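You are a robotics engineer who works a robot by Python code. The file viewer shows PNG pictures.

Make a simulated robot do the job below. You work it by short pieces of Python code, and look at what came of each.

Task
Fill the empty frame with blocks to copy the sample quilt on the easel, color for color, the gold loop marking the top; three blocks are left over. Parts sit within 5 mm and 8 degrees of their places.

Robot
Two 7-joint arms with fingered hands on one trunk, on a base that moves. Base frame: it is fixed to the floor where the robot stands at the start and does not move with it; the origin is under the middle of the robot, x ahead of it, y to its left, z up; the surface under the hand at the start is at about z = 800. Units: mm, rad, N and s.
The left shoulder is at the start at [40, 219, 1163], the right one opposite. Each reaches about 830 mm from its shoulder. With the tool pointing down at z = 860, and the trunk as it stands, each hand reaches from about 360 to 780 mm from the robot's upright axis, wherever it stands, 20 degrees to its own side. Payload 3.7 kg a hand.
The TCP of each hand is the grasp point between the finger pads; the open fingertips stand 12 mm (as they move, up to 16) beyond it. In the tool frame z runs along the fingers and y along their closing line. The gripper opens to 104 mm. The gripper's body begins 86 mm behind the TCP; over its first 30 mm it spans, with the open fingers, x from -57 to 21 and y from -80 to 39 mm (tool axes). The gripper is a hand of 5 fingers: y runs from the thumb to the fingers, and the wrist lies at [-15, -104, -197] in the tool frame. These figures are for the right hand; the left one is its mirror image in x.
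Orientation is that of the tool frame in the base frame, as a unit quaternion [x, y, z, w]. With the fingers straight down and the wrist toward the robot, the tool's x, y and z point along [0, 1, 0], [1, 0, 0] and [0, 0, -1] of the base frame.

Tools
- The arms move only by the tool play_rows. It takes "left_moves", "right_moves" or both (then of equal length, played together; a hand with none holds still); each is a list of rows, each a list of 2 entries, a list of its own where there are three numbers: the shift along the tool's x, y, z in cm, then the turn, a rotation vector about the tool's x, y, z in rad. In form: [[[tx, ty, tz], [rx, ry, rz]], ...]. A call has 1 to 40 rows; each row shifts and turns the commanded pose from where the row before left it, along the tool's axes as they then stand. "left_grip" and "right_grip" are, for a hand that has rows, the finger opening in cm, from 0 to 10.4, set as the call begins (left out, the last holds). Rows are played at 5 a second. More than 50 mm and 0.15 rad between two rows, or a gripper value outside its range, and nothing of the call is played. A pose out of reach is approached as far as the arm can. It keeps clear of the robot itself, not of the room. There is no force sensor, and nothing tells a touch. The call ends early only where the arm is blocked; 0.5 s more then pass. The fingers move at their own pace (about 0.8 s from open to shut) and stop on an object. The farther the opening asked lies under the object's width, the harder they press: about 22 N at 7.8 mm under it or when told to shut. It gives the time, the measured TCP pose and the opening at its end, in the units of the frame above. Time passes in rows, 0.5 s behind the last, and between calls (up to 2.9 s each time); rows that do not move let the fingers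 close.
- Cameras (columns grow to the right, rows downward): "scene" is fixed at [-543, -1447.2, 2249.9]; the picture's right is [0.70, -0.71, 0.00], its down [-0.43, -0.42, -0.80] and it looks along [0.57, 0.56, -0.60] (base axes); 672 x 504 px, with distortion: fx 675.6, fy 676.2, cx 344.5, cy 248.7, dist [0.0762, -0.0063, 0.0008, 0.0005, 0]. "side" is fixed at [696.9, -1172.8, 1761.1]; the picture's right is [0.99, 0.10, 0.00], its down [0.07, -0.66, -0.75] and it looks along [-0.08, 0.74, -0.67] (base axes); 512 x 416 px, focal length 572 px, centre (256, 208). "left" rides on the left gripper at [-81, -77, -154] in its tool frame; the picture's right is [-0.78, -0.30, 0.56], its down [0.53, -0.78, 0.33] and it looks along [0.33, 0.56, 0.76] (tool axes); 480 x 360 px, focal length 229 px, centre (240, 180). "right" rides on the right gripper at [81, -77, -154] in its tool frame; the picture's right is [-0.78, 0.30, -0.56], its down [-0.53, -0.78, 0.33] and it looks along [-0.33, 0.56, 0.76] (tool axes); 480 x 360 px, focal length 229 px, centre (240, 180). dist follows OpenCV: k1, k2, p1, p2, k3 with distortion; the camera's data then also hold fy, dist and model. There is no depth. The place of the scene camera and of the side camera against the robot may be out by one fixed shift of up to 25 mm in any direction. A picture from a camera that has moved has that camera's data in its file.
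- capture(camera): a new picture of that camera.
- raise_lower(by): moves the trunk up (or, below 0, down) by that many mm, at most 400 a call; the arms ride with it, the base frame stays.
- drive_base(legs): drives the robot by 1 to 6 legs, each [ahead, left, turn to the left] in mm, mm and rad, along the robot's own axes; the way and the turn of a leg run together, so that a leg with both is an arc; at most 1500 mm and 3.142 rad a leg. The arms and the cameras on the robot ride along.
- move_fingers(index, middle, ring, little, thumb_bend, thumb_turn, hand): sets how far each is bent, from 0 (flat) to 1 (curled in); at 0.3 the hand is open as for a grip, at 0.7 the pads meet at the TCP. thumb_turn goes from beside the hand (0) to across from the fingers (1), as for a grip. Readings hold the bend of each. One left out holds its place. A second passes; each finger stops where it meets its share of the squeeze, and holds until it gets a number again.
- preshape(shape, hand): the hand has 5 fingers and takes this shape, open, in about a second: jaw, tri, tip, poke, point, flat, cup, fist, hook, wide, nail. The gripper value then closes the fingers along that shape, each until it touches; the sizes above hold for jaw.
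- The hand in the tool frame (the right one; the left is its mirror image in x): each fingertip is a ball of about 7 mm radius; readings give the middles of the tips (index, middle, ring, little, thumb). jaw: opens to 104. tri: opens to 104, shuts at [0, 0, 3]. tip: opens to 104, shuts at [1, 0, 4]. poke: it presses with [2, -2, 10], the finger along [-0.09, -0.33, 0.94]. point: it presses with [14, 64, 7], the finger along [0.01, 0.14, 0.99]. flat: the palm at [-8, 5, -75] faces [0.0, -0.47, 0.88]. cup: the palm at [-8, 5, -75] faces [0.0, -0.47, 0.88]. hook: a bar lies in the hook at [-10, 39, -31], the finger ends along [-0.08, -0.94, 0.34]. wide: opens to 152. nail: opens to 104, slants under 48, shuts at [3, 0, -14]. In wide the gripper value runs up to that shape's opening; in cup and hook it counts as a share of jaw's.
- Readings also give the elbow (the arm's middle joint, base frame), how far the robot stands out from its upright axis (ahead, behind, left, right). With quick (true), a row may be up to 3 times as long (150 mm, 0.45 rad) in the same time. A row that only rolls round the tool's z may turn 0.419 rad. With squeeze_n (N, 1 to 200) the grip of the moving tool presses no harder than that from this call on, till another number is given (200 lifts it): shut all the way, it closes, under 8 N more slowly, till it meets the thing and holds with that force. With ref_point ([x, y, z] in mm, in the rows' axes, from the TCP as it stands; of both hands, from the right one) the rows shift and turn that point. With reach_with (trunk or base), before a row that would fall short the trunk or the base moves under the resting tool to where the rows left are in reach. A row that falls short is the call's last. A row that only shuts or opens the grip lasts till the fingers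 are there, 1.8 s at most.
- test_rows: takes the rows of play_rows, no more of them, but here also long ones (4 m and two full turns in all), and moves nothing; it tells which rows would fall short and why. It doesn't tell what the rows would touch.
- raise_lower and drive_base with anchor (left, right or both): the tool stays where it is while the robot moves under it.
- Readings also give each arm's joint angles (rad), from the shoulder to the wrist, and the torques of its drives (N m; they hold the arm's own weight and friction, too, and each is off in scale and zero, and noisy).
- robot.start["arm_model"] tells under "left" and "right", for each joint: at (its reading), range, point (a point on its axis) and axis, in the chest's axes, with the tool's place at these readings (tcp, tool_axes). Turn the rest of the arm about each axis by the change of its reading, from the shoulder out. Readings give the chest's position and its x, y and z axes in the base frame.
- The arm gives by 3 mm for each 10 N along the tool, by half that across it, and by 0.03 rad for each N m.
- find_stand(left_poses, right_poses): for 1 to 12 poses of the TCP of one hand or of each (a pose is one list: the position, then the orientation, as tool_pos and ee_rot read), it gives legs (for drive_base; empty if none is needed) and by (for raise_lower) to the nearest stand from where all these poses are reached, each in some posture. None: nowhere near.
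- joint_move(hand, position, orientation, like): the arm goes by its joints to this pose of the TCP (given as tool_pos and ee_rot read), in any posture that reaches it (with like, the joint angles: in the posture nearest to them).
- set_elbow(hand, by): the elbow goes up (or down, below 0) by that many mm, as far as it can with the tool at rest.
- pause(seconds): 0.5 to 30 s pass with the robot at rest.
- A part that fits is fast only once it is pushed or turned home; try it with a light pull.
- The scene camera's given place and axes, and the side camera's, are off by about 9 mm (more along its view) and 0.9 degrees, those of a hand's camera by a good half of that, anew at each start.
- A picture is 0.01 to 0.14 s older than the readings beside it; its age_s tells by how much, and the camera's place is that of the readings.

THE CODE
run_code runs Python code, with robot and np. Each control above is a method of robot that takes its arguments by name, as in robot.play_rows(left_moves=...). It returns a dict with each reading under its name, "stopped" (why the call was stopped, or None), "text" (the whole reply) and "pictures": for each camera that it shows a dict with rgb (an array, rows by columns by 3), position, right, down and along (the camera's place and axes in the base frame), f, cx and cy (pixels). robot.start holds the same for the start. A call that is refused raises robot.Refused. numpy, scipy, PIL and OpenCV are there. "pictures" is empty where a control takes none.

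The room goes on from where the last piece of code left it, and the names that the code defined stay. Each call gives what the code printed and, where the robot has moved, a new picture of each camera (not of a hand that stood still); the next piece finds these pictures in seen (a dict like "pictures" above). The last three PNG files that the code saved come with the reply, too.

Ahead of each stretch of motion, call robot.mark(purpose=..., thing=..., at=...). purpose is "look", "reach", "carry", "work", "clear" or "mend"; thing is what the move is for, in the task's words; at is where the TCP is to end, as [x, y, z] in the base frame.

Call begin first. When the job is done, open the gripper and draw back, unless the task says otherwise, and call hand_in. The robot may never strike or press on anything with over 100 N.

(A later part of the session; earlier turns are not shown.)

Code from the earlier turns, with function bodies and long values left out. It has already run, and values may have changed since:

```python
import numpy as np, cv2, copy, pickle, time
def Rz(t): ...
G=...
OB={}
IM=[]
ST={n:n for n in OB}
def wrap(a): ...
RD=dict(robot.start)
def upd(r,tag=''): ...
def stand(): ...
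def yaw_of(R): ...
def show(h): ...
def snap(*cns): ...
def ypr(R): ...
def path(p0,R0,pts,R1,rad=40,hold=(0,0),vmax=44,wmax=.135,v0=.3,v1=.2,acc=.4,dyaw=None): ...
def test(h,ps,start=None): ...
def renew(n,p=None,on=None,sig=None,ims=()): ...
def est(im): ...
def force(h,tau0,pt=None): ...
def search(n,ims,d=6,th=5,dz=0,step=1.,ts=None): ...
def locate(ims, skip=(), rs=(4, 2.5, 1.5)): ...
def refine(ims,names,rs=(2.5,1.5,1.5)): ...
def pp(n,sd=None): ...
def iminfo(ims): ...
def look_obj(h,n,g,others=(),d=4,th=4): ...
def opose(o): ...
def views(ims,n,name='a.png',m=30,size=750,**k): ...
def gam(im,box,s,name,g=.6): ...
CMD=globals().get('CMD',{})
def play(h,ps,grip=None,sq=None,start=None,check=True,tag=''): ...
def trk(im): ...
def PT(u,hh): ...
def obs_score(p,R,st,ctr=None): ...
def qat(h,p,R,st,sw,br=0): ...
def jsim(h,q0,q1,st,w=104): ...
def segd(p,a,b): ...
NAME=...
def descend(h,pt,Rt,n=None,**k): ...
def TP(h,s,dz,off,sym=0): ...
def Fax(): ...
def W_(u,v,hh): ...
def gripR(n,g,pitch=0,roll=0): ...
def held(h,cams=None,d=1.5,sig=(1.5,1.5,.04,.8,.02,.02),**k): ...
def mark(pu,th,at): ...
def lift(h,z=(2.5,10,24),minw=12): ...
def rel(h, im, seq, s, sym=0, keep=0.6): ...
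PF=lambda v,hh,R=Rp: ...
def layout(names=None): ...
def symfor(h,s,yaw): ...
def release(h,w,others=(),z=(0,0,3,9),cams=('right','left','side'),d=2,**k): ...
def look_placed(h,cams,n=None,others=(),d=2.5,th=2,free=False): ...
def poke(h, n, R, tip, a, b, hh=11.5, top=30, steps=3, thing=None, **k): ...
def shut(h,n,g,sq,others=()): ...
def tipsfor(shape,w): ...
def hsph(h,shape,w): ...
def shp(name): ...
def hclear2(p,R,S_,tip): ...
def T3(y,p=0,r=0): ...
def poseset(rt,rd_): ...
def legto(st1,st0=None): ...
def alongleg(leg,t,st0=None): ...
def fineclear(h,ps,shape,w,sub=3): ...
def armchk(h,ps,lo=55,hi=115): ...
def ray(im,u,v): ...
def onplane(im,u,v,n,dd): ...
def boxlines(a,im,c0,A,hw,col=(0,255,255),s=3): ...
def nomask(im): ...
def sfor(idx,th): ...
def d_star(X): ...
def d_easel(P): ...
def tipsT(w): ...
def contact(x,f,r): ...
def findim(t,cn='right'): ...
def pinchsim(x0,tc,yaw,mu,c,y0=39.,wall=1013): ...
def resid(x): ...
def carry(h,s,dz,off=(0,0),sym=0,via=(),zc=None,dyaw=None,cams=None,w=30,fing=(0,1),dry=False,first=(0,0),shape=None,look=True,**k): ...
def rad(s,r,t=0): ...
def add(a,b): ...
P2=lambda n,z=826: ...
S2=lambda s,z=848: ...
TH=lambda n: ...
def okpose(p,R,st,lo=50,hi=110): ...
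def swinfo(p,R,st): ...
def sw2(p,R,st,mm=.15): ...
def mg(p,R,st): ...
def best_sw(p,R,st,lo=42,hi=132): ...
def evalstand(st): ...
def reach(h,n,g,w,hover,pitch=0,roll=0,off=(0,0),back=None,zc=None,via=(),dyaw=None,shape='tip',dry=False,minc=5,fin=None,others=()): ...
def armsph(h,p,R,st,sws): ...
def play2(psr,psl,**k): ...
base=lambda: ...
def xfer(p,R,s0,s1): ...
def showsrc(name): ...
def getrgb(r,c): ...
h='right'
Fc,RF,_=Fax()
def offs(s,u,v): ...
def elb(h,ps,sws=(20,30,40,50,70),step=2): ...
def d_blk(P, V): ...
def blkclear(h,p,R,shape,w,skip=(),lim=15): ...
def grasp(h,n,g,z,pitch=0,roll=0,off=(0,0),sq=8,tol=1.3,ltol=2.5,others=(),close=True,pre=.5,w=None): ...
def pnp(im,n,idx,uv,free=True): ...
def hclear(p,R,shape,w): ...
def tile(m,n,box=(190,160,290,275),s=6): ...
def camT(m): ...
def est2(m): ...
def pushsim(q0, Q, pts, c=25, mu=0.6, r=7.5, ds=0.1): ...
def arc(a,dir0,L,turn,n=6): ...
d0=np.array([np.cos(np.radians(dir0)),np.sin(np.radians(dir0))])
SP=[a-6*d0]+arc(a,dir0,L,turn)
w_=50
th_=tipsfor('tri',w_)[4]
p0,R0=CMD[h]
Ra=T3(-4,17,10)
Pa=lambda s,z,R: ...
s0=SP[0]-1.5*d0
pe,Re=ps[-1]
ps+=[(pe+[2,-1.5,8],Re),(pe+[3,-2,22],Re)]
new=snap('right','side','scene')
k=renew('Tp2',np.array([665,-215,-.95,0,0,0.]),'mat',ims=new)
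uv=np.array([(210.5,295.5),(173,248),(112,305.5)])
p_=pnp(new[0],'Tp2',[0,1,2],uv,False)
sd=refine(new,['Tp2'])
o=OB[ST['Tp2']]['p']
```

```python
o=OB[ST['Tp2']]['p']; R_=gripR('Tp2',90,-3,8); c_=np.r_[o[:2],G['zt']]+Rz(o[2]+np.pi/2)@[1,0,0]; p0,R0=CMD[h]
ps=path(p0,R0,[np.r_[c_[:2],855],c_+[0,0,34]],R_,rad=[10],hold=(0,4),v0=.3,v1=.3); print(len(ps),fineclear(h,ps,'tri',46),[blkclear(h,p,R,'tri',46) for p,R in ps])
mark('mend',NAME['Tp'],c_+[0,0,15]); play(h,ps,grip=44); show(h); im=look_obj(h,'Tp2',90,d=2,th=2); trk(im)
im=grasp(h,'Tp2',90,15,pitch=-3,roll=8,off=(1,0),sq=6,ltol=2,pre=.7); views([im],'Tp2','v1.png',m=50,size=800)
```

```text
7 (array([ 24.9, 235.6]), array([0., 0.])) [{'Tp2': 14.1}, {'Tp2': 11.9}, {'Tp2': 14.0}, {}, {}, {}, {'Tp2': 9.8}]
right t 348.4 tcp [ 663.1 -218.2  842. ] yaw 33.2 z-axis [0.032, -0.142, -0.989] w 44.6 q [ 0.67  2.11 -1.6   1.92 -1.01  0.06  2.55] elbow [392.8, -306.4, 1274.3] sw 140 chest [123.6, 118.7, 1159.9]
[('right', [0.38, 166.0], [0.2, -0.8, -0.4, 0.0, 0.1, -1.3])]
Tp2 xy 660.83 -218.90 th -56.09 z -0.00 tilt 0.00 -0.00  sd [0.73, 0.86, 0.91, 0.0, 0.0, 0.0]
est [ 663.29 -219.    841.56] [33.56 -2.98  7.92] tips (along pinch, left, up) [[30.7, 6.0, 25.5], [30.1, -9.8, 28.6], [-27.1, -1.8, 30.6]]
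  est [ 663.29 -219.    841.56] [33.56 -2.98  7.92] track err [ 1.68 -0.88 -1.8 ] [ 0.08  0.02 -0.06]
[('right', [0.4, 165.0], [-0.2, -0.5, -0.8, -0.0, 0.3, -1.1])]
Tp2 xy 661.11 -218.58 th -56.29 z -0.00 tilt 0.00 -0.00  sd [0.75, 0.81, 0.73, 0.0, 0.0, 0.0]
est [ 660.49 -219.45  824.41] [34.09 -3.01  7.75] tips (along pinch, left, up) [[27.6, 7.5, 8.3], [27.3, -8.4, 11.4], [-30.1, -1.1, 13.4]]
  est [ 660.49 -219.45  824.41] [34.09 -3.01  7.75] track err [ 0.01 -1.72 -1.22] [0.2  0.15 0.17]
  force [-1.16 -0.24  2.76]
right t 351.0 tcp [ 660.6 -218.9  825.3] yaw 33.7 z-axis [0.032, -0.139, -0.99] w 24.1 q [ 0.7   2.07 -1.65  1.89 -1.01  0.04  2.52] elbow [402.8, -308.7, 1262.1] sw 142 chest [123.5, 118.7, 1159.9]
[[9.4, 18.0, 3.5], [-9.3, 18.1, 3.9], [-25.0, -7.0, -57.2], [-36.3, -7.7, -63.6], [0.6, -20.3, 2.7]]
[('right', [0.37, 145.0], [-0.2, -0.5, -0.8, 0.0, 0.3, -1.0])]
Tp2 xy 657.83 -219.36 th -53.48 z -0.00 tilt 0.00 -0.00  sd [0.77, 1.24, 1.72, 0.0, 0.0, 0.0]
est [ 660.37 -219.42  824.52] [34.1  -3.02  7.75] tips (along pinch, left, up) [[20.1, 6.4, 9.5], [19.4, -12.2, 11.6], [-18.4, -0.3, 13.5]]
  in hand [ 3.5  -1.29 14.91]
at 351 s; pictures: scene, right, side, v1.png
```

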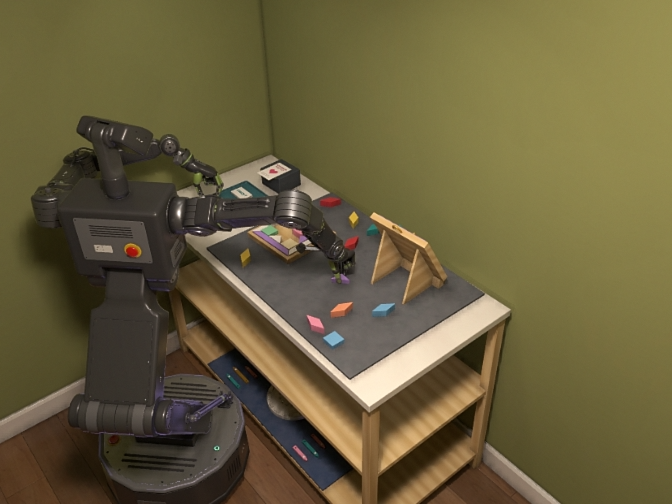

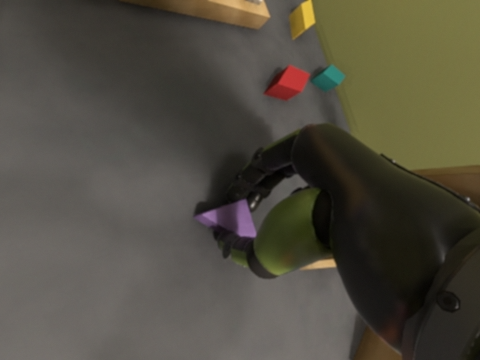

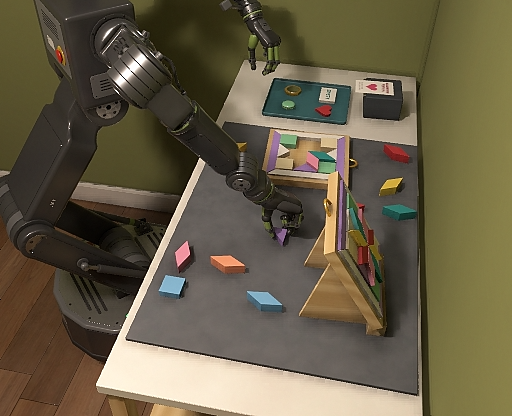

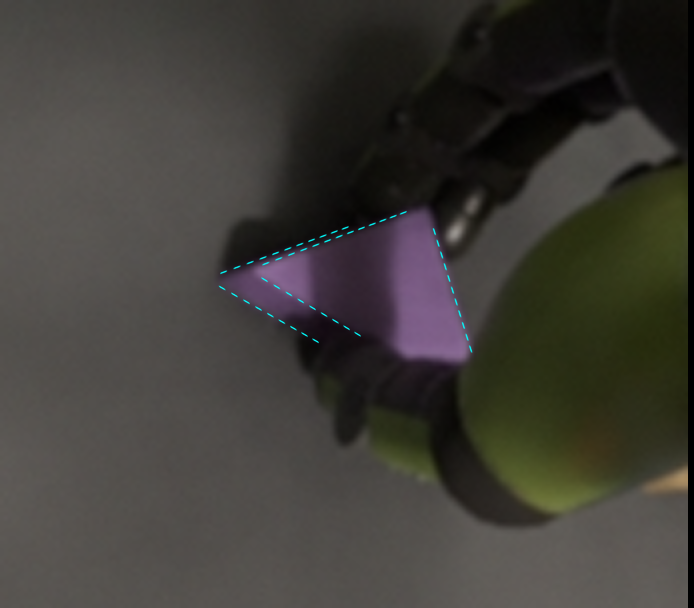

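```python
lift(h,z=(2.5,8),minw=20); show(h)
new=held(h,('right','side'),d=1.5,sig=(2,2,.06,1,.06,.06))
sy=symfor(h,'Tleft',-91)
ps=carry(h,'Tleft',23,off=(0,-3.5),sym=sy,zc=880,dry=True); elb(h,ps,sws=(50,70,100,120,140),step=3)
```

```text
width 24.2 [[8.4, 17.1, 3.2], [-9.3, 18.1, 3.9]] [-0.2, -20.3, 2.0]
right t 351.8 tcp [ 659.8 -217.2  832.5] yaw 33.8 z-axis [0.032, -0.139, -0.99] w 24.2 q [ 0.69  2.09 -1.63  1.9  -1.    0.05  2.52] elbow [398.0, -308.2, 1267.6] sw 142 chest [123.3, 118.8, 1159.9]
[('right', [0.32, 145.0], [0.4, 0.1, 0.6, 0.3, -0.5, -0.8]), ('side', [0.21, 387.0], [0.0, 0.0, 0.0, 0.0, 0.0, 0.0])]
Tp2 xy 656.20 -218.32 th -53.77 z 817.29 tilt 0.21 -0.04  sd [0.93, 0.97, 1.77, 0.84, 2.6, 2.31]
  vs predicted [-1.4  -1.29 -0.29 -0.59  0.13 -0.11]
  est [ 660.23 -217.11  833.08] [34.1  -3.04  7.65] track err [-0.25  0.62 -0.55] [0.27 0.23 0.18]
  in hand [ 3.34 -3.18 15.67]
  bottom [[-33.7, -334.1, -7.3], [-28.2, -289.2, -7.1], [-73.1, -283.6, -7.1]]
rows 21 clear (array([ 52.8, 191.7]), array([ 0.  , 20.67])) 68 to [710.74 143.55 863.26] [-93.83  -3.19   7.8 ]
[(386, 55), (380, 56), (360, 55), (339, 47), (325, 39), (315, 32), (311, 29), (312, 29), (317, 30), (327, 32), (340, 35), (357, 39), (375, 44), (396, 50), (418, 57), (441, 66), (465, 76), (492, 88), (514, 91), (523, 88), (524, 88)]
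every row is in reach
right fingertips at the last pose, as now bent (base frame): [[720.0, 125.0, 858.0], [703.0, 126.0, 859.0], [698.0, 148.0, 929.0], [688.0, 148.0, 936.0], [715.0, 163.0, 862.0]]
[ 663. -202.  880.] yaw 28 [ 80. 131. 137. 137. 137.] [ 297. -322. 1035.] [0.51 0.2  0.35 0.4  0.39]
[ 673. -129.  880.] yaw 5 [ 57. 132. 163. 163. 154.] [ 357. -311. 1029.] [0.42 0.34 0.58 0.59 0.46]
[681. -73. 880.] yaw -18 [ 56. 132. 172. 166. 149.] [ 441. -275. 1030.] [0.11 0.26 0.57 0.71 0.43]
[688. -19. 880.] yaw -41 [ 64. 137. 166. 157. 135.] [ 513. -215. 1035.] [-0.18 -0.04  0.29  0.31  0.3 ]
[696.  37. 880.] yaw -65 [ 80. 142. 150. 140. 119.] [ 560. -144. 1044.] [-0.37 -0.21  0.15  0.14  0.15]
[706. 109. 880.] yaw -88 [105. 121. 128. 120. 104.] [ 587.  -61. 1058.] [-0.43 -0.26  0.08  0.29 -0.01]
[711. 144. 863.] yaw -94 [ 96. 110. 116. 110.  97.] [ 588.  -21. 1058.] [-0.37 -0.21  0.09  0.25 -0.  ]
at 352 s; pictures: scene, right, side, v1.png
```

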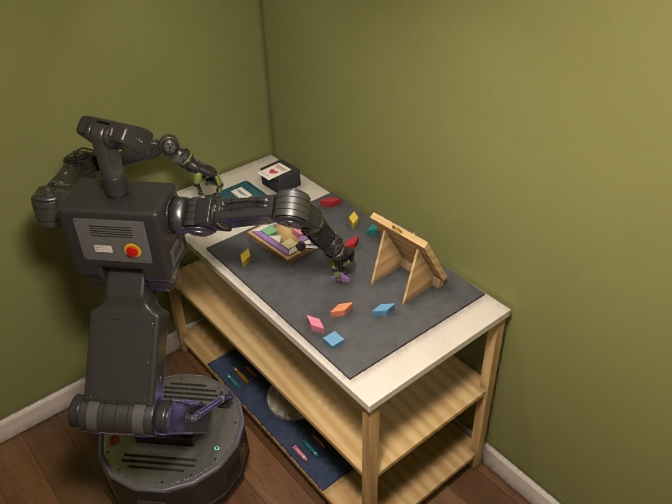

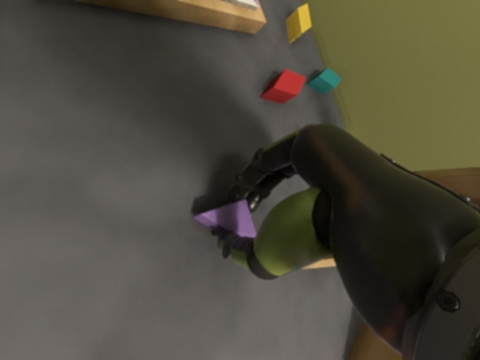

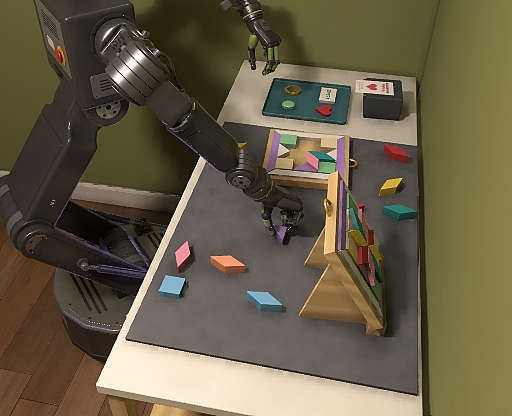

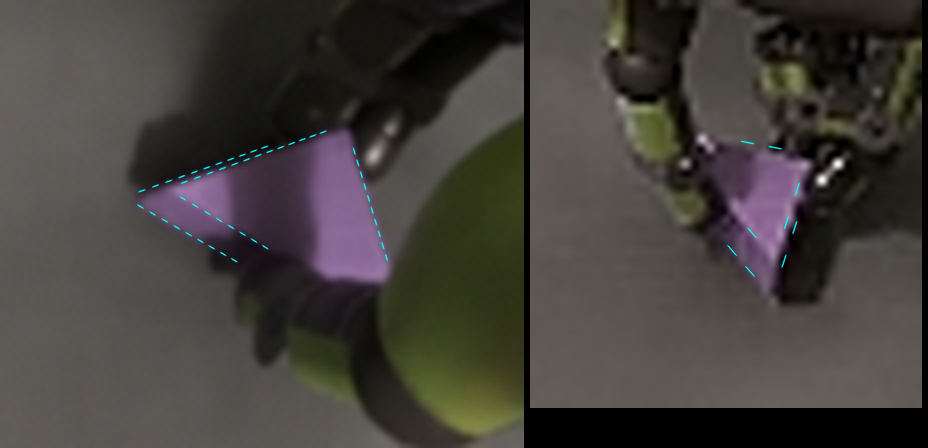

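```python
new=carry(h,'Tleft',23,off=(0,-3.5),sym=sy,zc=880)
```

```text
rows 21 clear (array([ 52.8, 191.7]), array([ 0.  , 20.67])) 68 to [710.74 143.55 863.26] [-93.83  -3.19   7.8 ]
[(386, 55), (380, 56), (360, 55), (339, 47), (325, 39), (315, 32), (311, 29), (312, 29), (317, 30), (327, 32), (340, 35), (357, 39), (375, 44), (396, 50), (418, 57), (441, 66), (465, 76), (492, 88), (514, 91), (523, 88), (524, 88)]
right t 358.0 tcp [711.4 143.4 864.4] yaw -94.0 z-axis [-0.133, 0.068, -0.989] w 21.5 q [ 1.55  0.72 -1.83  1.25  1.58 -1.9   2.79] elbow [607.8, -21.5, 1145.6] sw 104 chest [124.0, 120.9, 1154.9]
[[8.2, 15.7, 3.9], [-9.4, 17.0, 3.8], [-24.9, -3.4, -65.9], [-36.7, -5.0, -70.8], [-0.3, -19.5, 2.5]]
[('right', [0.46, 502.0], [-0.4, -1.1, -1.4, 0.1, 0.4, 1.1]), ('left', [0.2, 501.0], [-1.6, 0.1, 0.6, -0.2, 1.6, -1.0]), ('side', [0.21, 391.0], [0.0, 0.0, 0.0, 0.0, 0.0, 0.0])]
Tp2 xy 710.95 148.31 th 178.80 z 846.76 tilt 0.31 0.21  sd [0.74, 0.65, 1.37, 0.64, 1.06, 1.11]
  vs predicted [-1.51  1.92  0.41 -0.53  0.05  0.06]
  est [711.02 142.28 862.99] [-93.67  -3.44   7.97] track err [ 0.28 -1.27 -0.27] [0.26 0.15 0.12]
  in hand [ 1.8  -5.03 16.47]
  bottom [[-33.4, 76.2, 22.5], [-1.1, 44.5, 22.2], [30.6, 76.8, 22.2]]
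at 358 s; pictures: scene, right, side, v1.png
```

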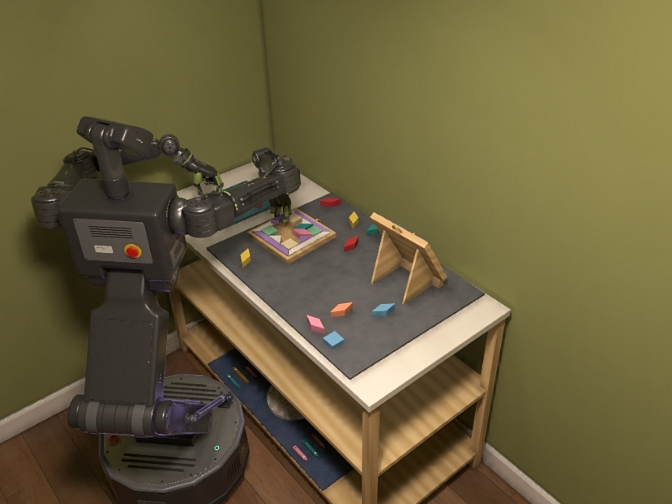

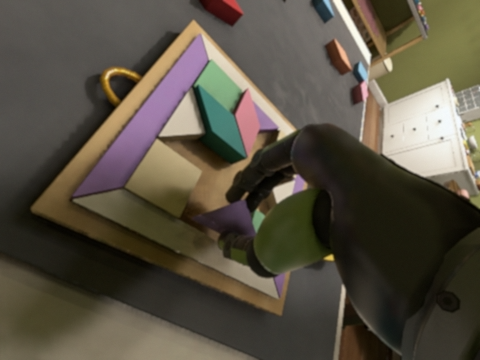

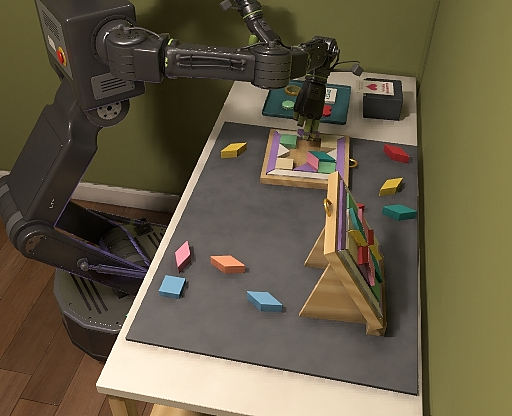

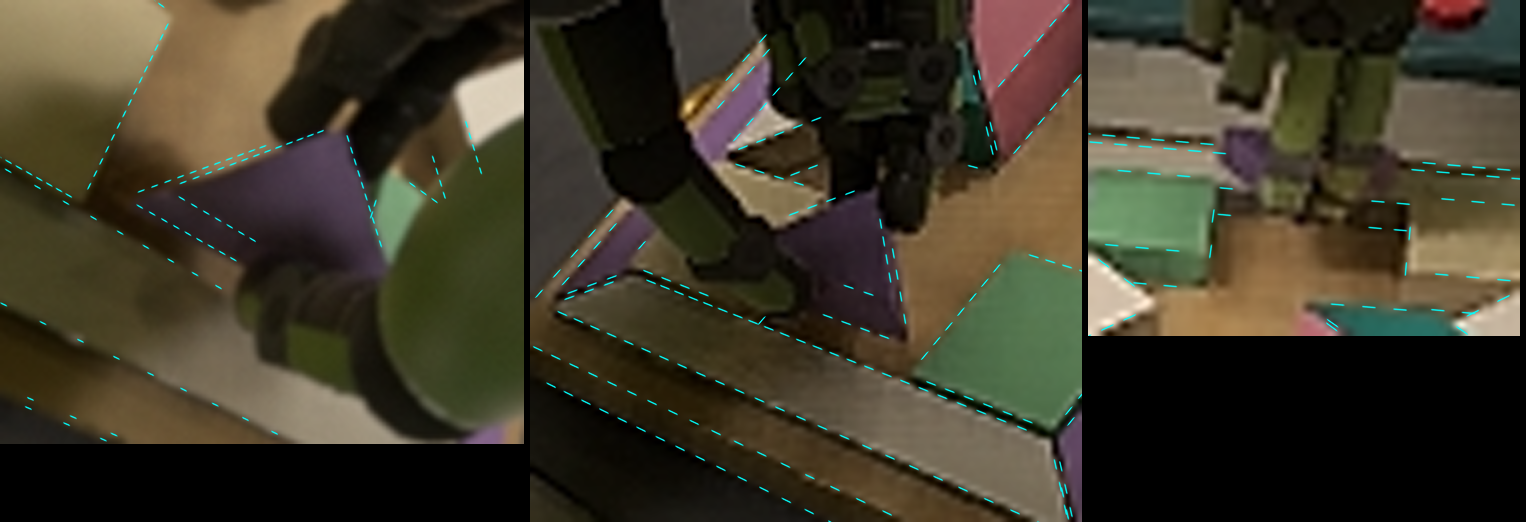

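```python
ps=rel(h,new[0],[(20,(.2,-3)),(15,(.3,-3)),(9,(.3,-2.2)),(6.6,(.3,-.8)),(6.3,(.3,0))],'Tleft',sy,keep=.6)
tau=np.array(RD[h+'_joint torques']); play(h,ps); show(h); print(force(h,tau)[0])
new=held(h,d=1.2)
```

```text
right t 359.1 tcp [713.9 147.1 848.7] yaw -94.6 z-axis [-0.127, 0.065, -0.99] w 21.5 q [ 1.54  0.69 -1.89  1.21  1.6  -1.84  2.79] elbow [608.4, -13.9, 1144.1] sw 106 chest [124.8, 119.9, 1159.3]
[ 0.51 -0.51  1.21]
[('right', [0.43, 499.0], [-1.0, 0.2, -0.7, -0.3, 0.5, 0.7]), ('left', [0.2, 484.0], [-1.6, 0.3, 0.7, -0.4, 1.6, -1.2]), ('side', [0.21, 389.0], [0.0, 0.0, 0.0, 0.0, 0.0, 0.0])]
Tp2 xy 711.48 150.70 th 178.83 z 831.37 tilt 1.19 0.19  sd [0.6, 0.63, 1.14, 0.58, 1.02, 1.11]
  vs predicted [-1.47 -2.52  0.43 -0.4   1.18  0.25]
  est [712.86 147.26 848.01] [-94.11  -3.14   7.68] track err [0.44 1.43 0.8 ] [0.26 0.09 0.25]
  in hand [ 0.62 -2.41 16.86]
  bottom [[-32.9, 78.6, 7.2], [-0.6, 46.9, 6.4], [31.0, 79.2, 7.0]]
at 359 s; pictures: scene, right, side, v1.png
```

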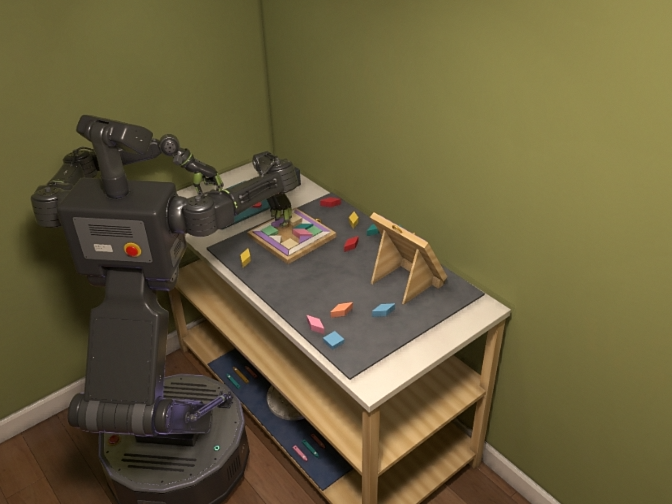

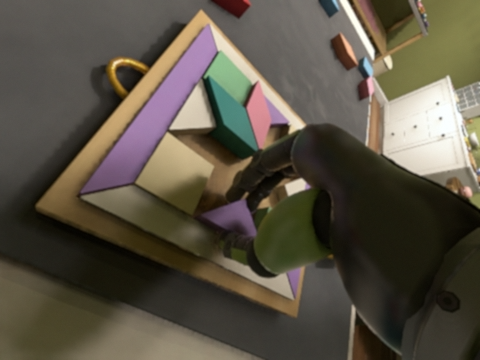

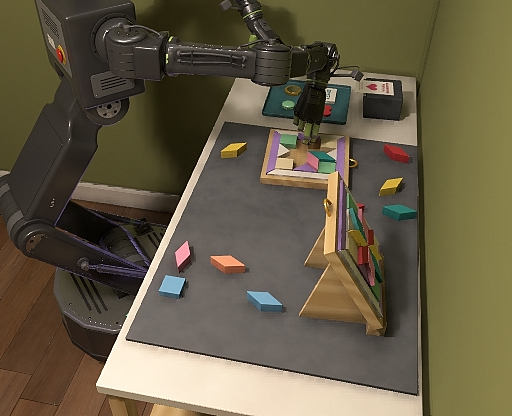

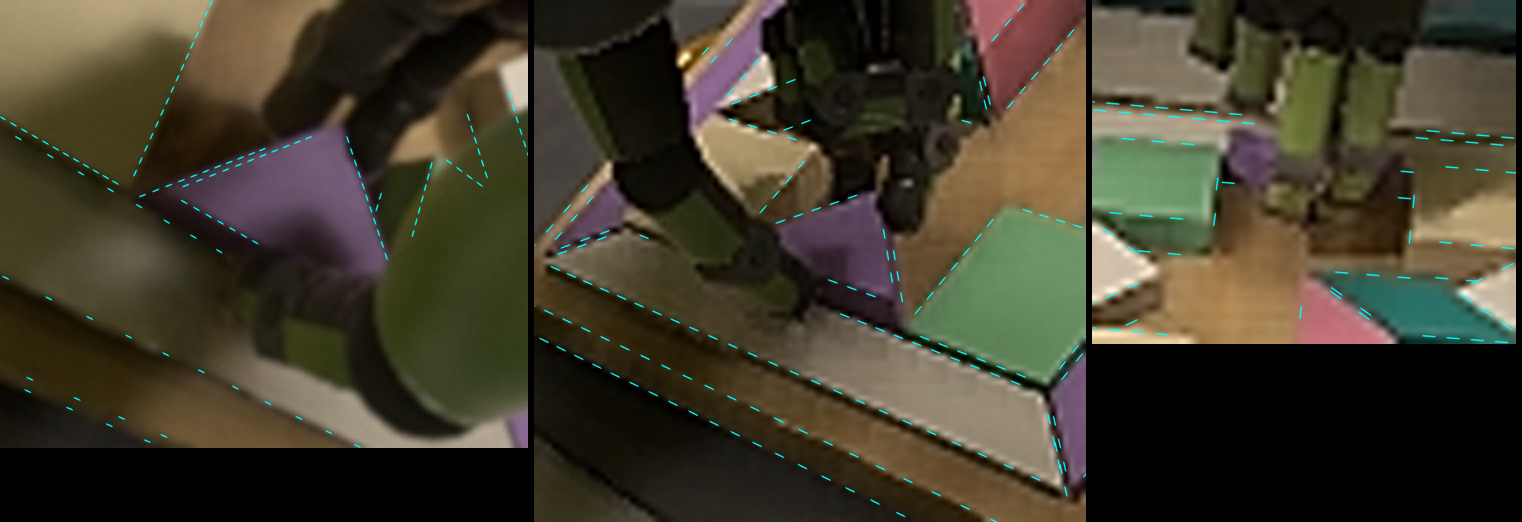

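```python
new=release(h,38,others=('Sg2','Sc2'),z=(0,0,2,4))
ft=np.array(RD['right_fingertips']); print(ft[[0,1,4]], ((est(new[0])[0]+ft@est(new[0])[1].T-Fc)@RF).round(1)[[0,1,4]])
```

```text
right t 361.0 tcp [712.7 145.9 849.9] yaw -94.6 z-axis [-0.127, 0.065, -0.99] w 38.4 q [ 1.54  0.69 -1.89  1.22  1.6  -1.85  2.8 ] elbow [604.1, -14.9, 1143.4] sw 104 chest [125.1, 120.0, 1159.3]
[('right', [0.33, 487.0], [0.0, -0.8, -0.2, -0.5, 0.6, 0.6]), ('left', [0.2, 479.0], [-0.2, 0.4, -0.6, 0.9, 2.1, 0.5]), ('side', [0.2, 388.0], [0.0, 0.0, 0.0, 0.0, 0.0, 0.0])]
Tp2 xy 711.19 150.11 th 177.95 z -0.00 tilt 0.00 0.00  sd [0.54, 0.31, 0.94, 0.0, 0.0, 0.0]
Tp2 [[-33.0, 78.5], [-1.2, 46.3], [30.9, 78.1]]
Sg2 [[-79.5, 34.1], [-33.9, 34.0], [-33.8, 79.7], [-79.4, 79.8]]
Sc2 [[34.6, 34.4], [80.2, 34.3], [80.4, 79.9], [34.7, 80.1]]
  est [712.72 145.09 849.74] [-94.14  -3.15   7.67] track err [ 0.31 -0.73 -1.47] [0.26 0.08 0.22]
[[  8.6  26.2   4.2]
 [ -8.8  26.8   4.8]
 [  1.2 -26.9   2.9]] [[  7.2  36.4  18.5]
 [-10.1  36.6  20.2]
 [  2.7  89.6  23.7]]
at 361 s; pictures: scene, right, side, v1.png
```

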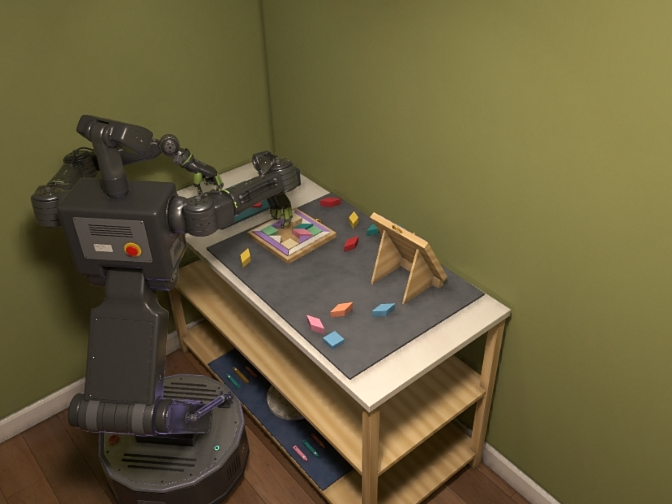

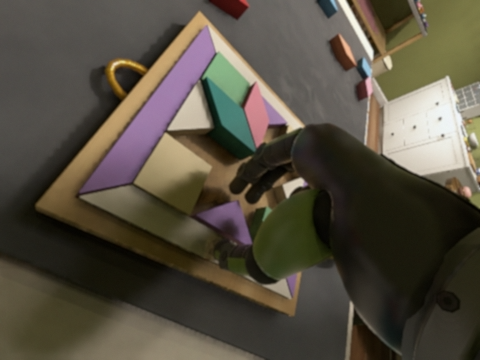

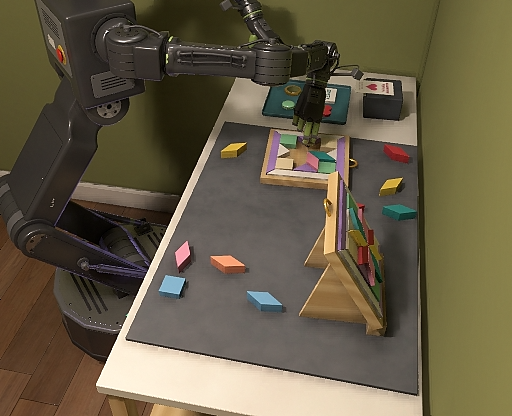

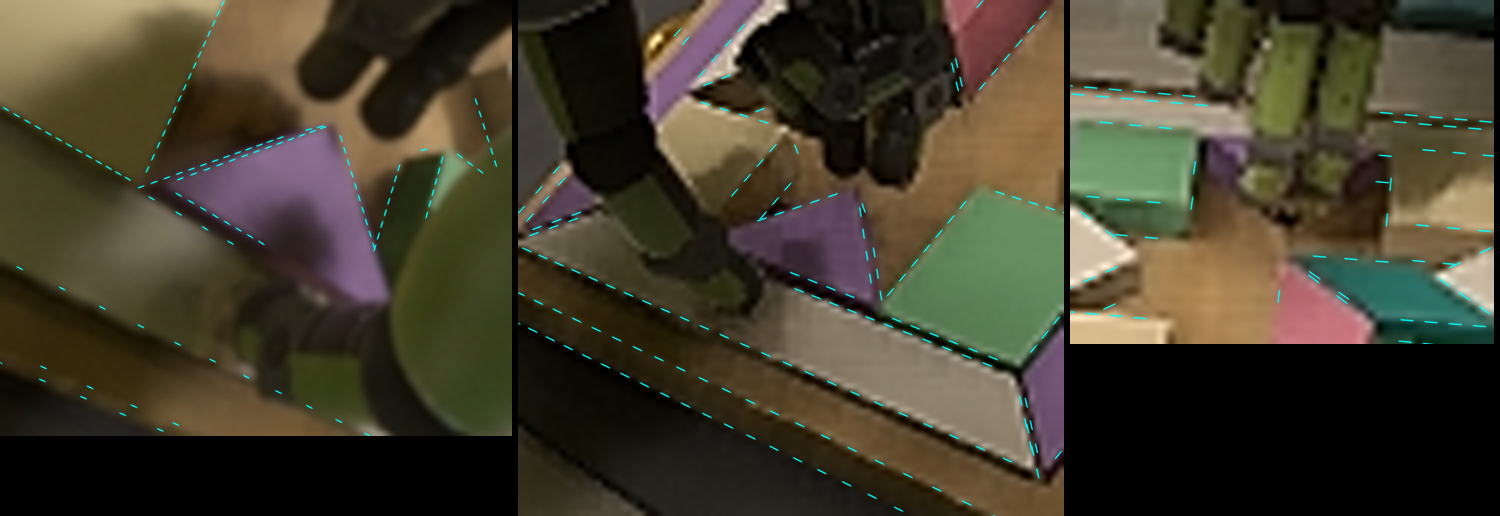

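```python
R_=T3(-91.7,-11,6); tip_=ft[:2].mean(0)
poke(h,'Tp2',R_,tip_,(-.3,39),(.6,48.2),hh=12,top=20)
new=look_placed(h,('right','left','side'),n='Tp2',d=1.5,th=3); trk(new[0]); views(new,'Tp2','v1.png',size=580)
ft=np.array(RD['right_fingertips']); print(((est(new[0])[0]+ft@est(new[0])[1].T-Fc)@RF).round(1)[[0,1,4]])
```

```text
right t 362.8 tcp [713.2 155.1 845.6] yaw -92.7 z-axis [-0.104, 0.197, -0.975] w 38.0 q [ 1.54  0.77 -1.85  1.32  1.57 -1.73  2.8 ] elbow [603.2, -39.0, 1148.2] sw 104 chest [125.1, 119.6, 1159.3]
  force [ 0.1  -2.28  1.23]
[('right', [0.34, 490.0], [0.1, -0.1, -0.9, -0.3, -0.4, -0.9]), ('left', [0.21, 472.0], [-0.2, 0.5, -0.6, 0.7, 2.1, 0.4]), ('side', [0.21, 385.0], [0.0, 0.0, 0.0, 0.0, 0.0, 0.0])]
Tp2 xy 712.49 151.82 th 178.49 z -0.00 tilt 0.00 0.00  sd [0.56, 0.29, 0.9, 0.0, 0.0, 0.0]
Tp2 [[-31.9, 79.9], [0.2, 48.0], [32.1, 80.1]]
  est [713.28 154.97 844.66] [-91.44 -11.16   6.32] track err [-0.87 -0.8  -1.24] [0.17 0.31 0.24]
[[ 9.2 46.4 10.4]
 [-8.9 47.1 11.3]
 [ 2.2 99.5 22.4]]
at 363 s; pictures: scene, right, side, v1.png
```

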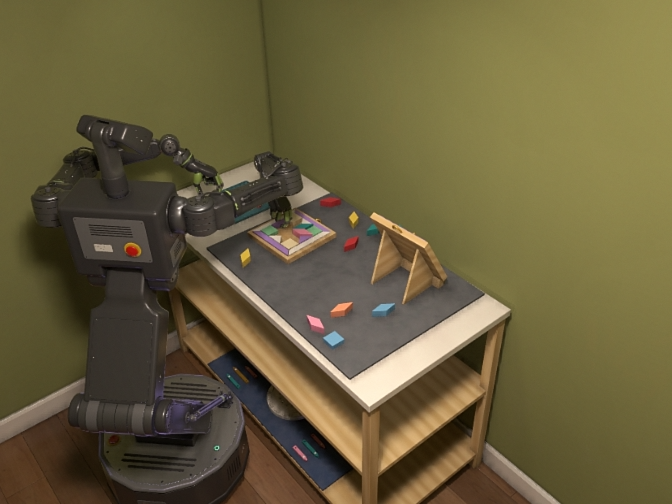

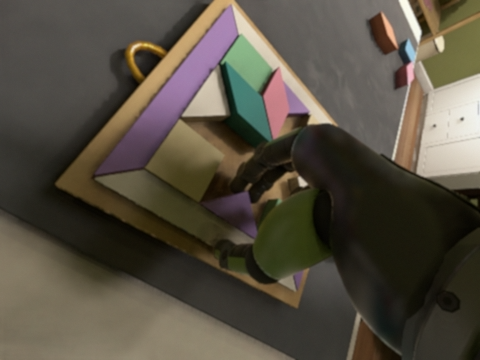

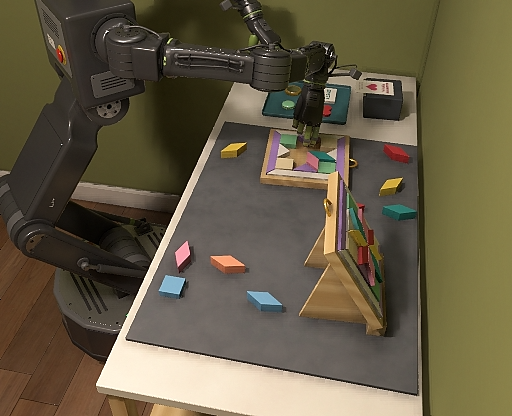

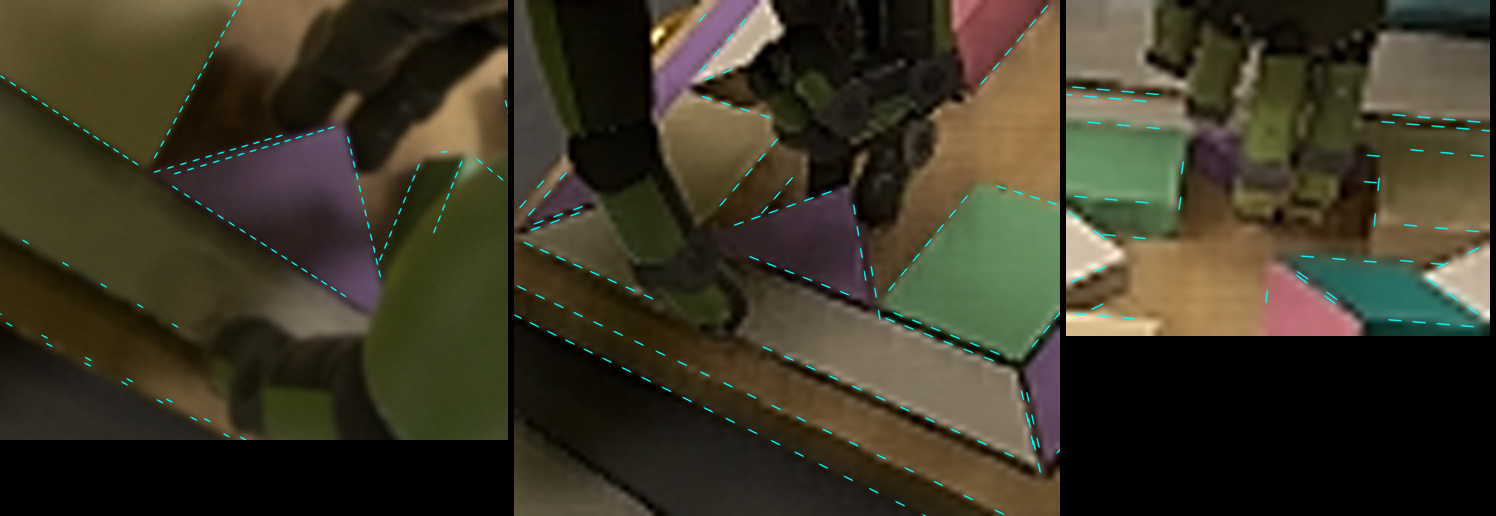

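```python
OB[ST['Dr1']]['p'][:3]=[818.5,-112.2,np.radians(-175)]
o=OB[ST['Dr1']]['p']; gD=-119.5
for rol in (0,5,10,14):
    R_=gripR('Dr1',gD,-1,rol); c_=np.r_[o[:2],G['zt']+21.7]; Rp=T3(126.3,-1,rol); pp_=W_(-17,-41,27)
    print(rol,hclear(c_,R_,'tip',46),hclear(c_+[0,0,22],R_,'tip',104),np.round(best_sw(c_,R_,stand()),2),hclear(pp_,Rp,'tip',46),np.round(best_sw(pp_,Rp,stand()),2))
ps=reach(h,'Dr1',gD,40,44,pitch=-1,roll=10,off=(2,1.3),back=(0,-3.5,1.5),zc=890,shape='tri',dry=True); elb(h,ps,sws=(40,70,100,120,140),step=3)
print([blkclear(h,p,R,'tri',38,lim=10) for p,R in ps])
```

```text
0 5.2 7.9 [548.54  -1.     0.     0.  ] 174.0 [487.32   0.7   48.   114.  ]
5 11.6 11.8 [531.58  -1.     0.     0.  ] 172.1 [473.69   0.73  42.   126.  ]
10 18.5 18.9 [515.05   0.96  42.   126.  ] 163.9 [460.68   0.8   42.   126.  ]
14 24.6 25.0 [502.26   0.95  42.   126.  ] 156.7 [450.84   0.83  42.   126.  ]
rows 25 clear (array([ 20.8, 142.2]), array([25.33, 23.67]))
[(508, 87), (504, 94), (496, 97), (487, 95), (478, 91), (469, 86), (460, 82), (450, 77), (441, 73), (432, 70), (423, 66), (416, 64), (411, 61), (407, 60), (406, 59), (407, 59), (411, 60), (419, 62), (429, 65), (443, 70), (460, 77), (481, 53), (499, 30), (507, 21), (508, 20), (515, 17)]
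every row is in reach
right fingertips at the last pose, as now bent (base frame): [[823.0, -81.0, 848.0], [839.0, -89.0, 852.0], [830.0, -121.0, 913.0], [838.0, -126.0, 922.0], [807.0, -134.0, 852.0]]
[714. 152. 851.] yaw -93 [ 84. 116. 123. 116. 101.] [ 588.  -43. 1053.] [-0.32 -0.09  0.21  0.23 -0.03]
[726. 123. 890.] yaw -79 [ 92. 125. 131. 123. 106.] [ 590.  -69. 1067.] [-0.38 -0.15  0.19  0.29  0.01]
[742.  82. 890.] yaw -57 [ 78. 136. 143. 133. 114.] [ 579. -112. 1060.] [-0.27 -0.07  0.27  0.2   0.11]
[756.  47. 890.] yaw -34 [ 65. 147. 154. 144. 124.] [ 561. -156. 1054.] [-0.09  0.09  0.41  0.09  0.2 ]
[769.  15. 890.] yaw -11 [ 57. 151. 165. 155. 135.] [ 533. -200. 1049.] [0.13 0.33 0.64 0.27 0.31]
[782. -18. 890.] yaw 11 [ 54. 150. 167. 163. 146.] [ 500. -239. 1048.] [0.36 0.61 0.48 0.59 0.41]
[796. -54. 890.] yaw 34 [ 61. 121. 126. 133. 134.] [ 474. -263. 1050.] [0.53 0.85 0.95 0.74 0.5 ]
[813. -98. 887.] yaw 57 [54. 54. 54. 54. 54.] [ 469. -270. 1057.] [ 0.57  0.9   0.66  0.61 -0.06]
[ 818. -110.  853.] yaw 65 [21. 21. 21. 21. 21.] [ 473. -262. 1046.] [ 0.59  0.91  0.59  0.39 -0.21]
[{'Tp2': 1.0, 'Bw2': 9.1}, {}, {}, {}, {}, {}, {}, {}, {}, {}, {}, {}, {}, {}, {}, {}, {}, {}, {}, {}, {}, {}, {}, {}, {}]
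at 363 s; pictures: scene, side
```

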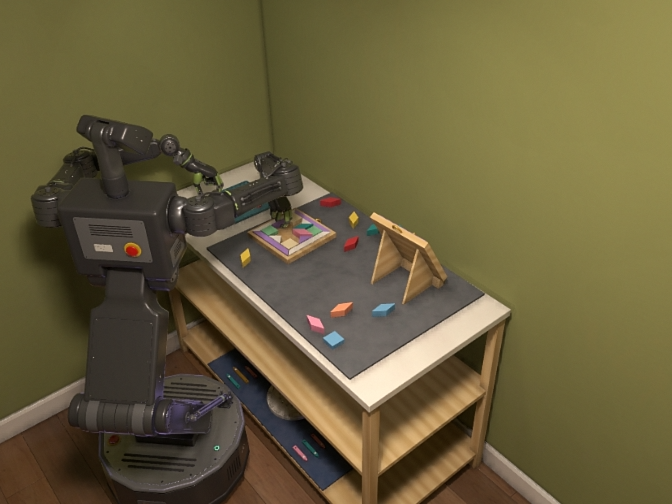

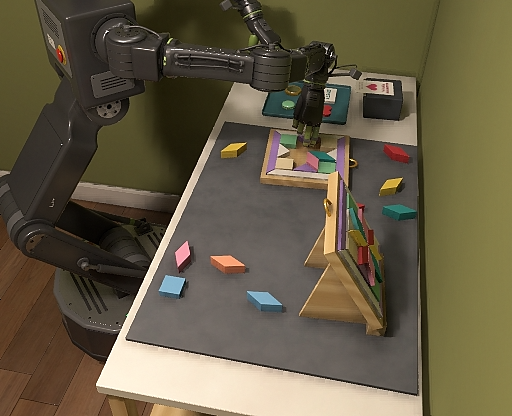

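```python
pD,rD=-2,14
im=reach(h,'Dr1',gD,38,46,pitch=pD,roll=rD,off=(2,1.3),back=(0,-4.5,1.5),zc=890,shape='tri')
upd(robot.preshape(shape='tip',hand='right')); show(h); print(RD['right_fingertips'],CMD[h][0])
im=look_obj(h,'Dr1',gD,d=2,th=2); trk(im); views([im],'Dr1','v1.png',m=70,size=900)
```

```text
rows 25 clear (array([ 29.9, 146.1]), array([25.33, 23.67]))
[(508, 87), (504, 94), (496, 97), (488, 96), (480, 91), (471, 87), (463, 83), (454, 79), (445, 75), (436, 72), (428, 68), (421, 65), (415, 63), (410, 61), (408, 60), (407, 59), (409, 59), (415, 61), (423, 63), (434, 67), (449, 72), (468, 65), (486, 41), (493, 31), (494, 30), (502, 28)]
right t 368.3 tcp [ 820.  -109.5  852.3] yaw 65.0 z-axis [0.203, -0.132, -0.97] w 37.0 q [ 1.68  1.64 -2.02  1.39  2.01 -0.66 -1.04] elbow [485.1, -278.7, 1150.8] sw 106 chest [124.0, 117.1, 1158.2]
[[7.2, 26.2, 4.1], [-8.9, 27.0, 4.1], [-25.7, -6.2, -54.8], [-36.6, -7.9, -62.3], [1.2, -26.9, 2.9]]
[('right', [0.34, 385.0], [0.7, -0.0, -0.2, -0.1, 2.0, -0.3])]
Dr1 xy 819.17 -112.11 th -174.18 z 0.00 tilt 0.00 0.00  sd [0.47, 0.36, 0.45, 0.0, 0.0, 0.0]
est [ 820.66 -109.53  852.13] [65.42 -2.17 13.88] tips (along pinch, left, up) [[29.1, 5.0, 36.1], [29.6, -10.6, 39.9], [-24.0, 0.8, 40.7]]
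  moved [0.67 0.09 0.82]
  est [ 820.66 -109.53  852.13] [65.42 -2.17 13.88] track err [ 2.52  0.31 -3.23] [-0.1   0.18 -0.12]
right t 369.2 tcp [ 820.2 -109.7  852.5] yaw 65.0 z-axis [0.203, -0.132, -0.97] w 96.9 q [ 1.68  1.64 -2.02  1.39  2.01 -0.66 -1.04] elbow [485.1, -278.7, 1150.8] sw 106 chest [124.0, 117.0, 1158.2]
[[0.2, 57.7, 1.7], [-9.1, -3.7, -43.7], [-25.7, -6.2, -54.8], [-36.6, -7.9, -62.3], [1.6, -58.2, 1.0]] [ 818.15 -109.84  855.36]
[('right', [0.36, 395.0], [0.7, -0.1, -0.1, -0.1, 1.9, -0.3])]
Dr1 xy 819.12 -112.12 th -174.30 z 0.00 tilt 0.00 0.00  sd [0.46, 0.36, 0.45, 0.0, 0.0, 0.0]
est [ 820.88 -109.76  852.36] [65.4  -2.15 13.87] tips (along pinch, left, up) [[60.5, -2.2, 39.2], [0.8, 1.0, 87.7], [-55.3, 2.0, 43.8]]
  est [ 820.88 -109.76  852.36] [65.4  -2.15 13.87] track err [ 2.73  0.08 -3.  ] [-0.08  0.18 -0.13]
at 369 s; pictures: scene, right, side, v1.png
```

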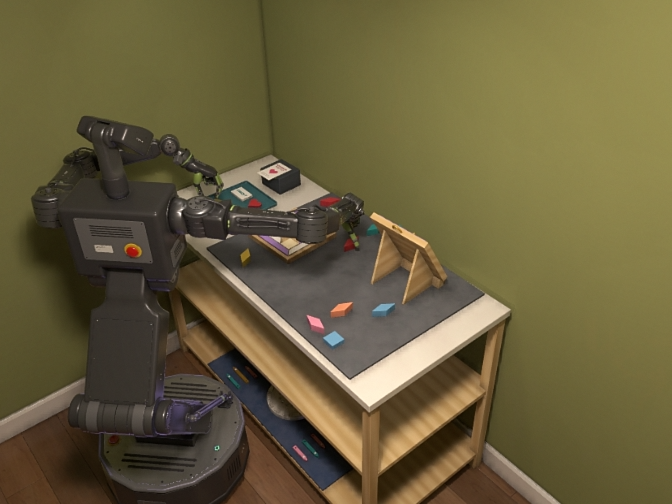

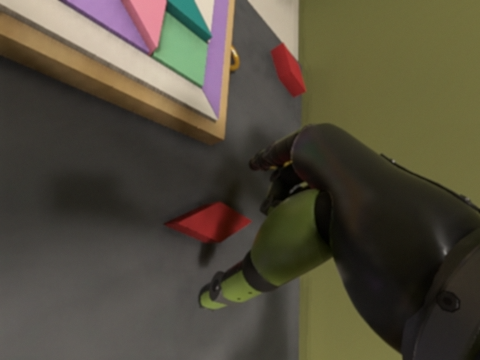

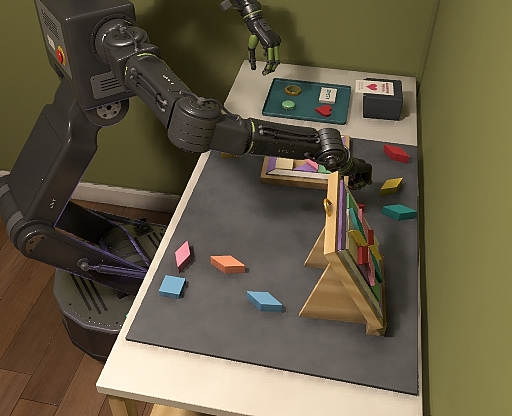

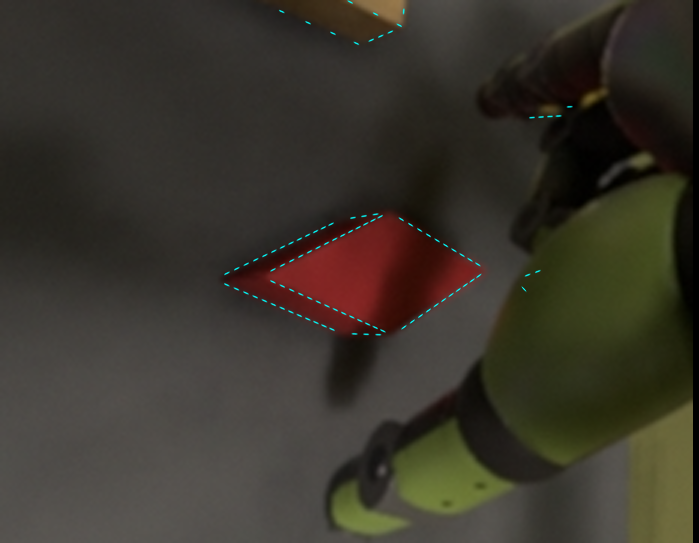

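```python
def dinfo(m,n):
    p1,R1=est2(m); ob=OB[m['state'][n]]; q,Q=opose(ob); ft=np.array(m['rd']['right_fingertips'])[[0,4]]; T=(p1+ft@R1.T-q)@Q
    # tips in the frame of the gripped face pair
    y=Q.T@R1[:,1]; a=min((67.5,-112.5,-67.5,112.5),key=lambda a:abs(wrap(np.radians(a)-np.arctan2(y[1],y[0])))); T=T@Rz(np.radians(a))
    return 'w %.1f'%m['rd']['right_width'],'pinch-normal %.1f'%np.degrees(wrap(np.arctan2(y[1],y[0])-np.radians(a))),'index,thumb (normal,left,up)',T.round(1).tolist()
for i,m in enumerate(IM):
    if m['cam']!='right' or m['rd'].get('right_shape')!='tip': continue
    try: p1,R1=est2(m)
    except Exception: continue
    for n in ('Dt1','Dp2'):
        if n in m['state']:
            q,Q=opose(OB[m['state'][n]])
            if np.linalg.norm(q[:2]-p1[:2])<12 and p1[2]-q[2]<27: print(i,n,m['rd']['clock'],*dinfo(m,n))
im=grasp(h,'Dr1',gD,21.7,pitch=pD,roll=rD,off=(2,1.3),sq=6,pre=.8,w=46,close=False); print(*dinfo(im,'Dr1')); views([im],'Dr1','v1.png',m=50,size=800)
```

```text
Traceback (most recent call last):
  File "code223", line 7, in <module>
    if m['cam']!='right' or m['rd'].get('right_shape')!='tip': continue
                            ~^^^^^^
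KeyError: 'rd'
at 369 s; pictures: none, as the robot has not moved
```

```python
for i,m in enumerate(IM):
    if m['cam']!='right' or m.get('rd',{}).get('right_shape')!='tip': continue
    try: p1,R1=est2(m)
    except Exception: continue
    for n in ('Dt1','Dp2'):
        if n in m['state']:
            q,Q=opose(OB[m['state'][n]])
            if np.linalg.norm(q[:2]-p1[:2])<12 and p1[2]-q[2]<27: print(i,n,m['rd']['clock'],*dinfo(m,n))
im=grasp(h,'Dr1',gD,21.7,pitch=pD,roll=rD,off=(2,1.3),sq=6,pre=.8,w=46,close=False); print(*dinfo(im,'Dr1')); views([im],'Dr1','v1.png',m=50,size=800)
```

```text
169 Dp2 229.8 w 30.5 pinch-normal -27.1 index,thumb (normal,left,up) [[20.2, -8.9, 17.2], [-19.5, 10.5, 15.1]]
171 Dp2 231.9 w 28.1 pinch-normal -12.0 index,thumb (normal,left,up) [[22.0, -4.5, 15.0], [-20.4, 5.2, 14.2]]
173 Dp2 235.9 w 50.1 pinch-normal -12.5 index,thumb (normal,left,up) [[34.7, -6.3, 25.4], [-28.6, 7.7, 22.9]]
176 Dt1 239.1 w 45.2 pinch-normal -8.4 index,thumb (normal,left,up) [[34.4, -3.7, 19.9], [-25.9, 4.8, 17.4]]
177 Dt1 240.6 w 27.9 pinch-normal -5.0 index,thumb (normal,left,up) [[22.1, -0.6, 20.4], [-20.6, 2.2, 18.0]]
178 Dt1 247.0 w 27.9 pinch-normal -4.3 index,thumb (normal,left,up) [[22.2, -0.0, 19.2], [-20.3, 3.1, 18.4]]
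180 Dt1 248.4 w 28.3 pinch-normal -6.5 index,thumb (normal,left,up) [[21.3, -0.4, 18.8], [-21.0, 3.2, 19.5]]
185 Dp2 257.2 w 43.3 pinch-normal -6.2 index,thumb (normal,left,up) [[33.8, -5.3, 18.6], [-27.2, 1.2, 15.5]]
186 Dp2 258.7 w 25.5 pinch-normal -5.4 index,thumb (normal,left,up) [[20.9, -3.7, 17.2], [-20.4, -0.1, 16.5]]
187 Dp2 271.5 w 25.6 pinch-normal -3.5 index,thumb (normal,left,up) [[20.7, -2.5, 17.7], [-20.6, 0.3, 16.5]]
190 Dp2 272.5 w 24.6 pinch-normal -4.2 index,thumb (normal,left,up) [[21.7, -3.2, 16.7], [-19.1, 0.5, 15.9]]
193 Dp2 273.9 w 24.6 pinch-normal -4.8 index,thumb (normal,left,up) [[20.5, -2.5, 18.3], [-20.2, 1.6, 17.6]]
[('right', [0.39, 332.0], [0.8, 0.6, 0.1, 0.1, 1.2, -0.1])]
Dr1 xy 819.09 -112.34 th -174.37 z 0.00 tilt 0.00 0.00  sd [0.52, 0.44, 0.73, 0.0, 0.0, 0.0]
est [ 817.2  -108.22  832.89] [66.39 -2.17 13.64] tips (along pinch, left, up) [[33.2, 2.2, 19.1], [0.1, 5.6, 71.6], [-27.9, 3.0, 21.6]]
  est [ 817.2  -108.22  832.89] [66.39 -2.17 13.64] track err [ 0.65  1.62 -0.57] [-0.01  0.39  0.15]
  force [ 1.74  1.51 -2.34]
[('right', [0.48, 331.0], [-0.0, -0.1, -0.7, -0.5, 0.9, 0.6])]
Dr1 xy 818.67 -112.31 th -174.37 z 0.00 tilt 0.00 0.00  sd [0.49, 0.42, 0.58, 0.0, 0.0, 0.0]
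est [ 817.65 -110.85  831.72] [66.27 -2.09 13.69] tips (along pinch, left, up) [[31.1, 0.3, 17.9], [-2.1, 3.8, 70.4], [-30.0, 1.2, 20.4]]
  est [ 817.65 -110.85  831.72] [66.27 -2.09 13.69] track err [-0.11  0.41 -0.29] [0.04 0.32 0.05]
w 46.1 pinch-normal -7.4 index,thumb (normal,left,up) [[32.1, -4.8, 17.3], [-28.4, 3.5, 19.8]]
at 372 s; pictures: scene, right, side, v1.png
```

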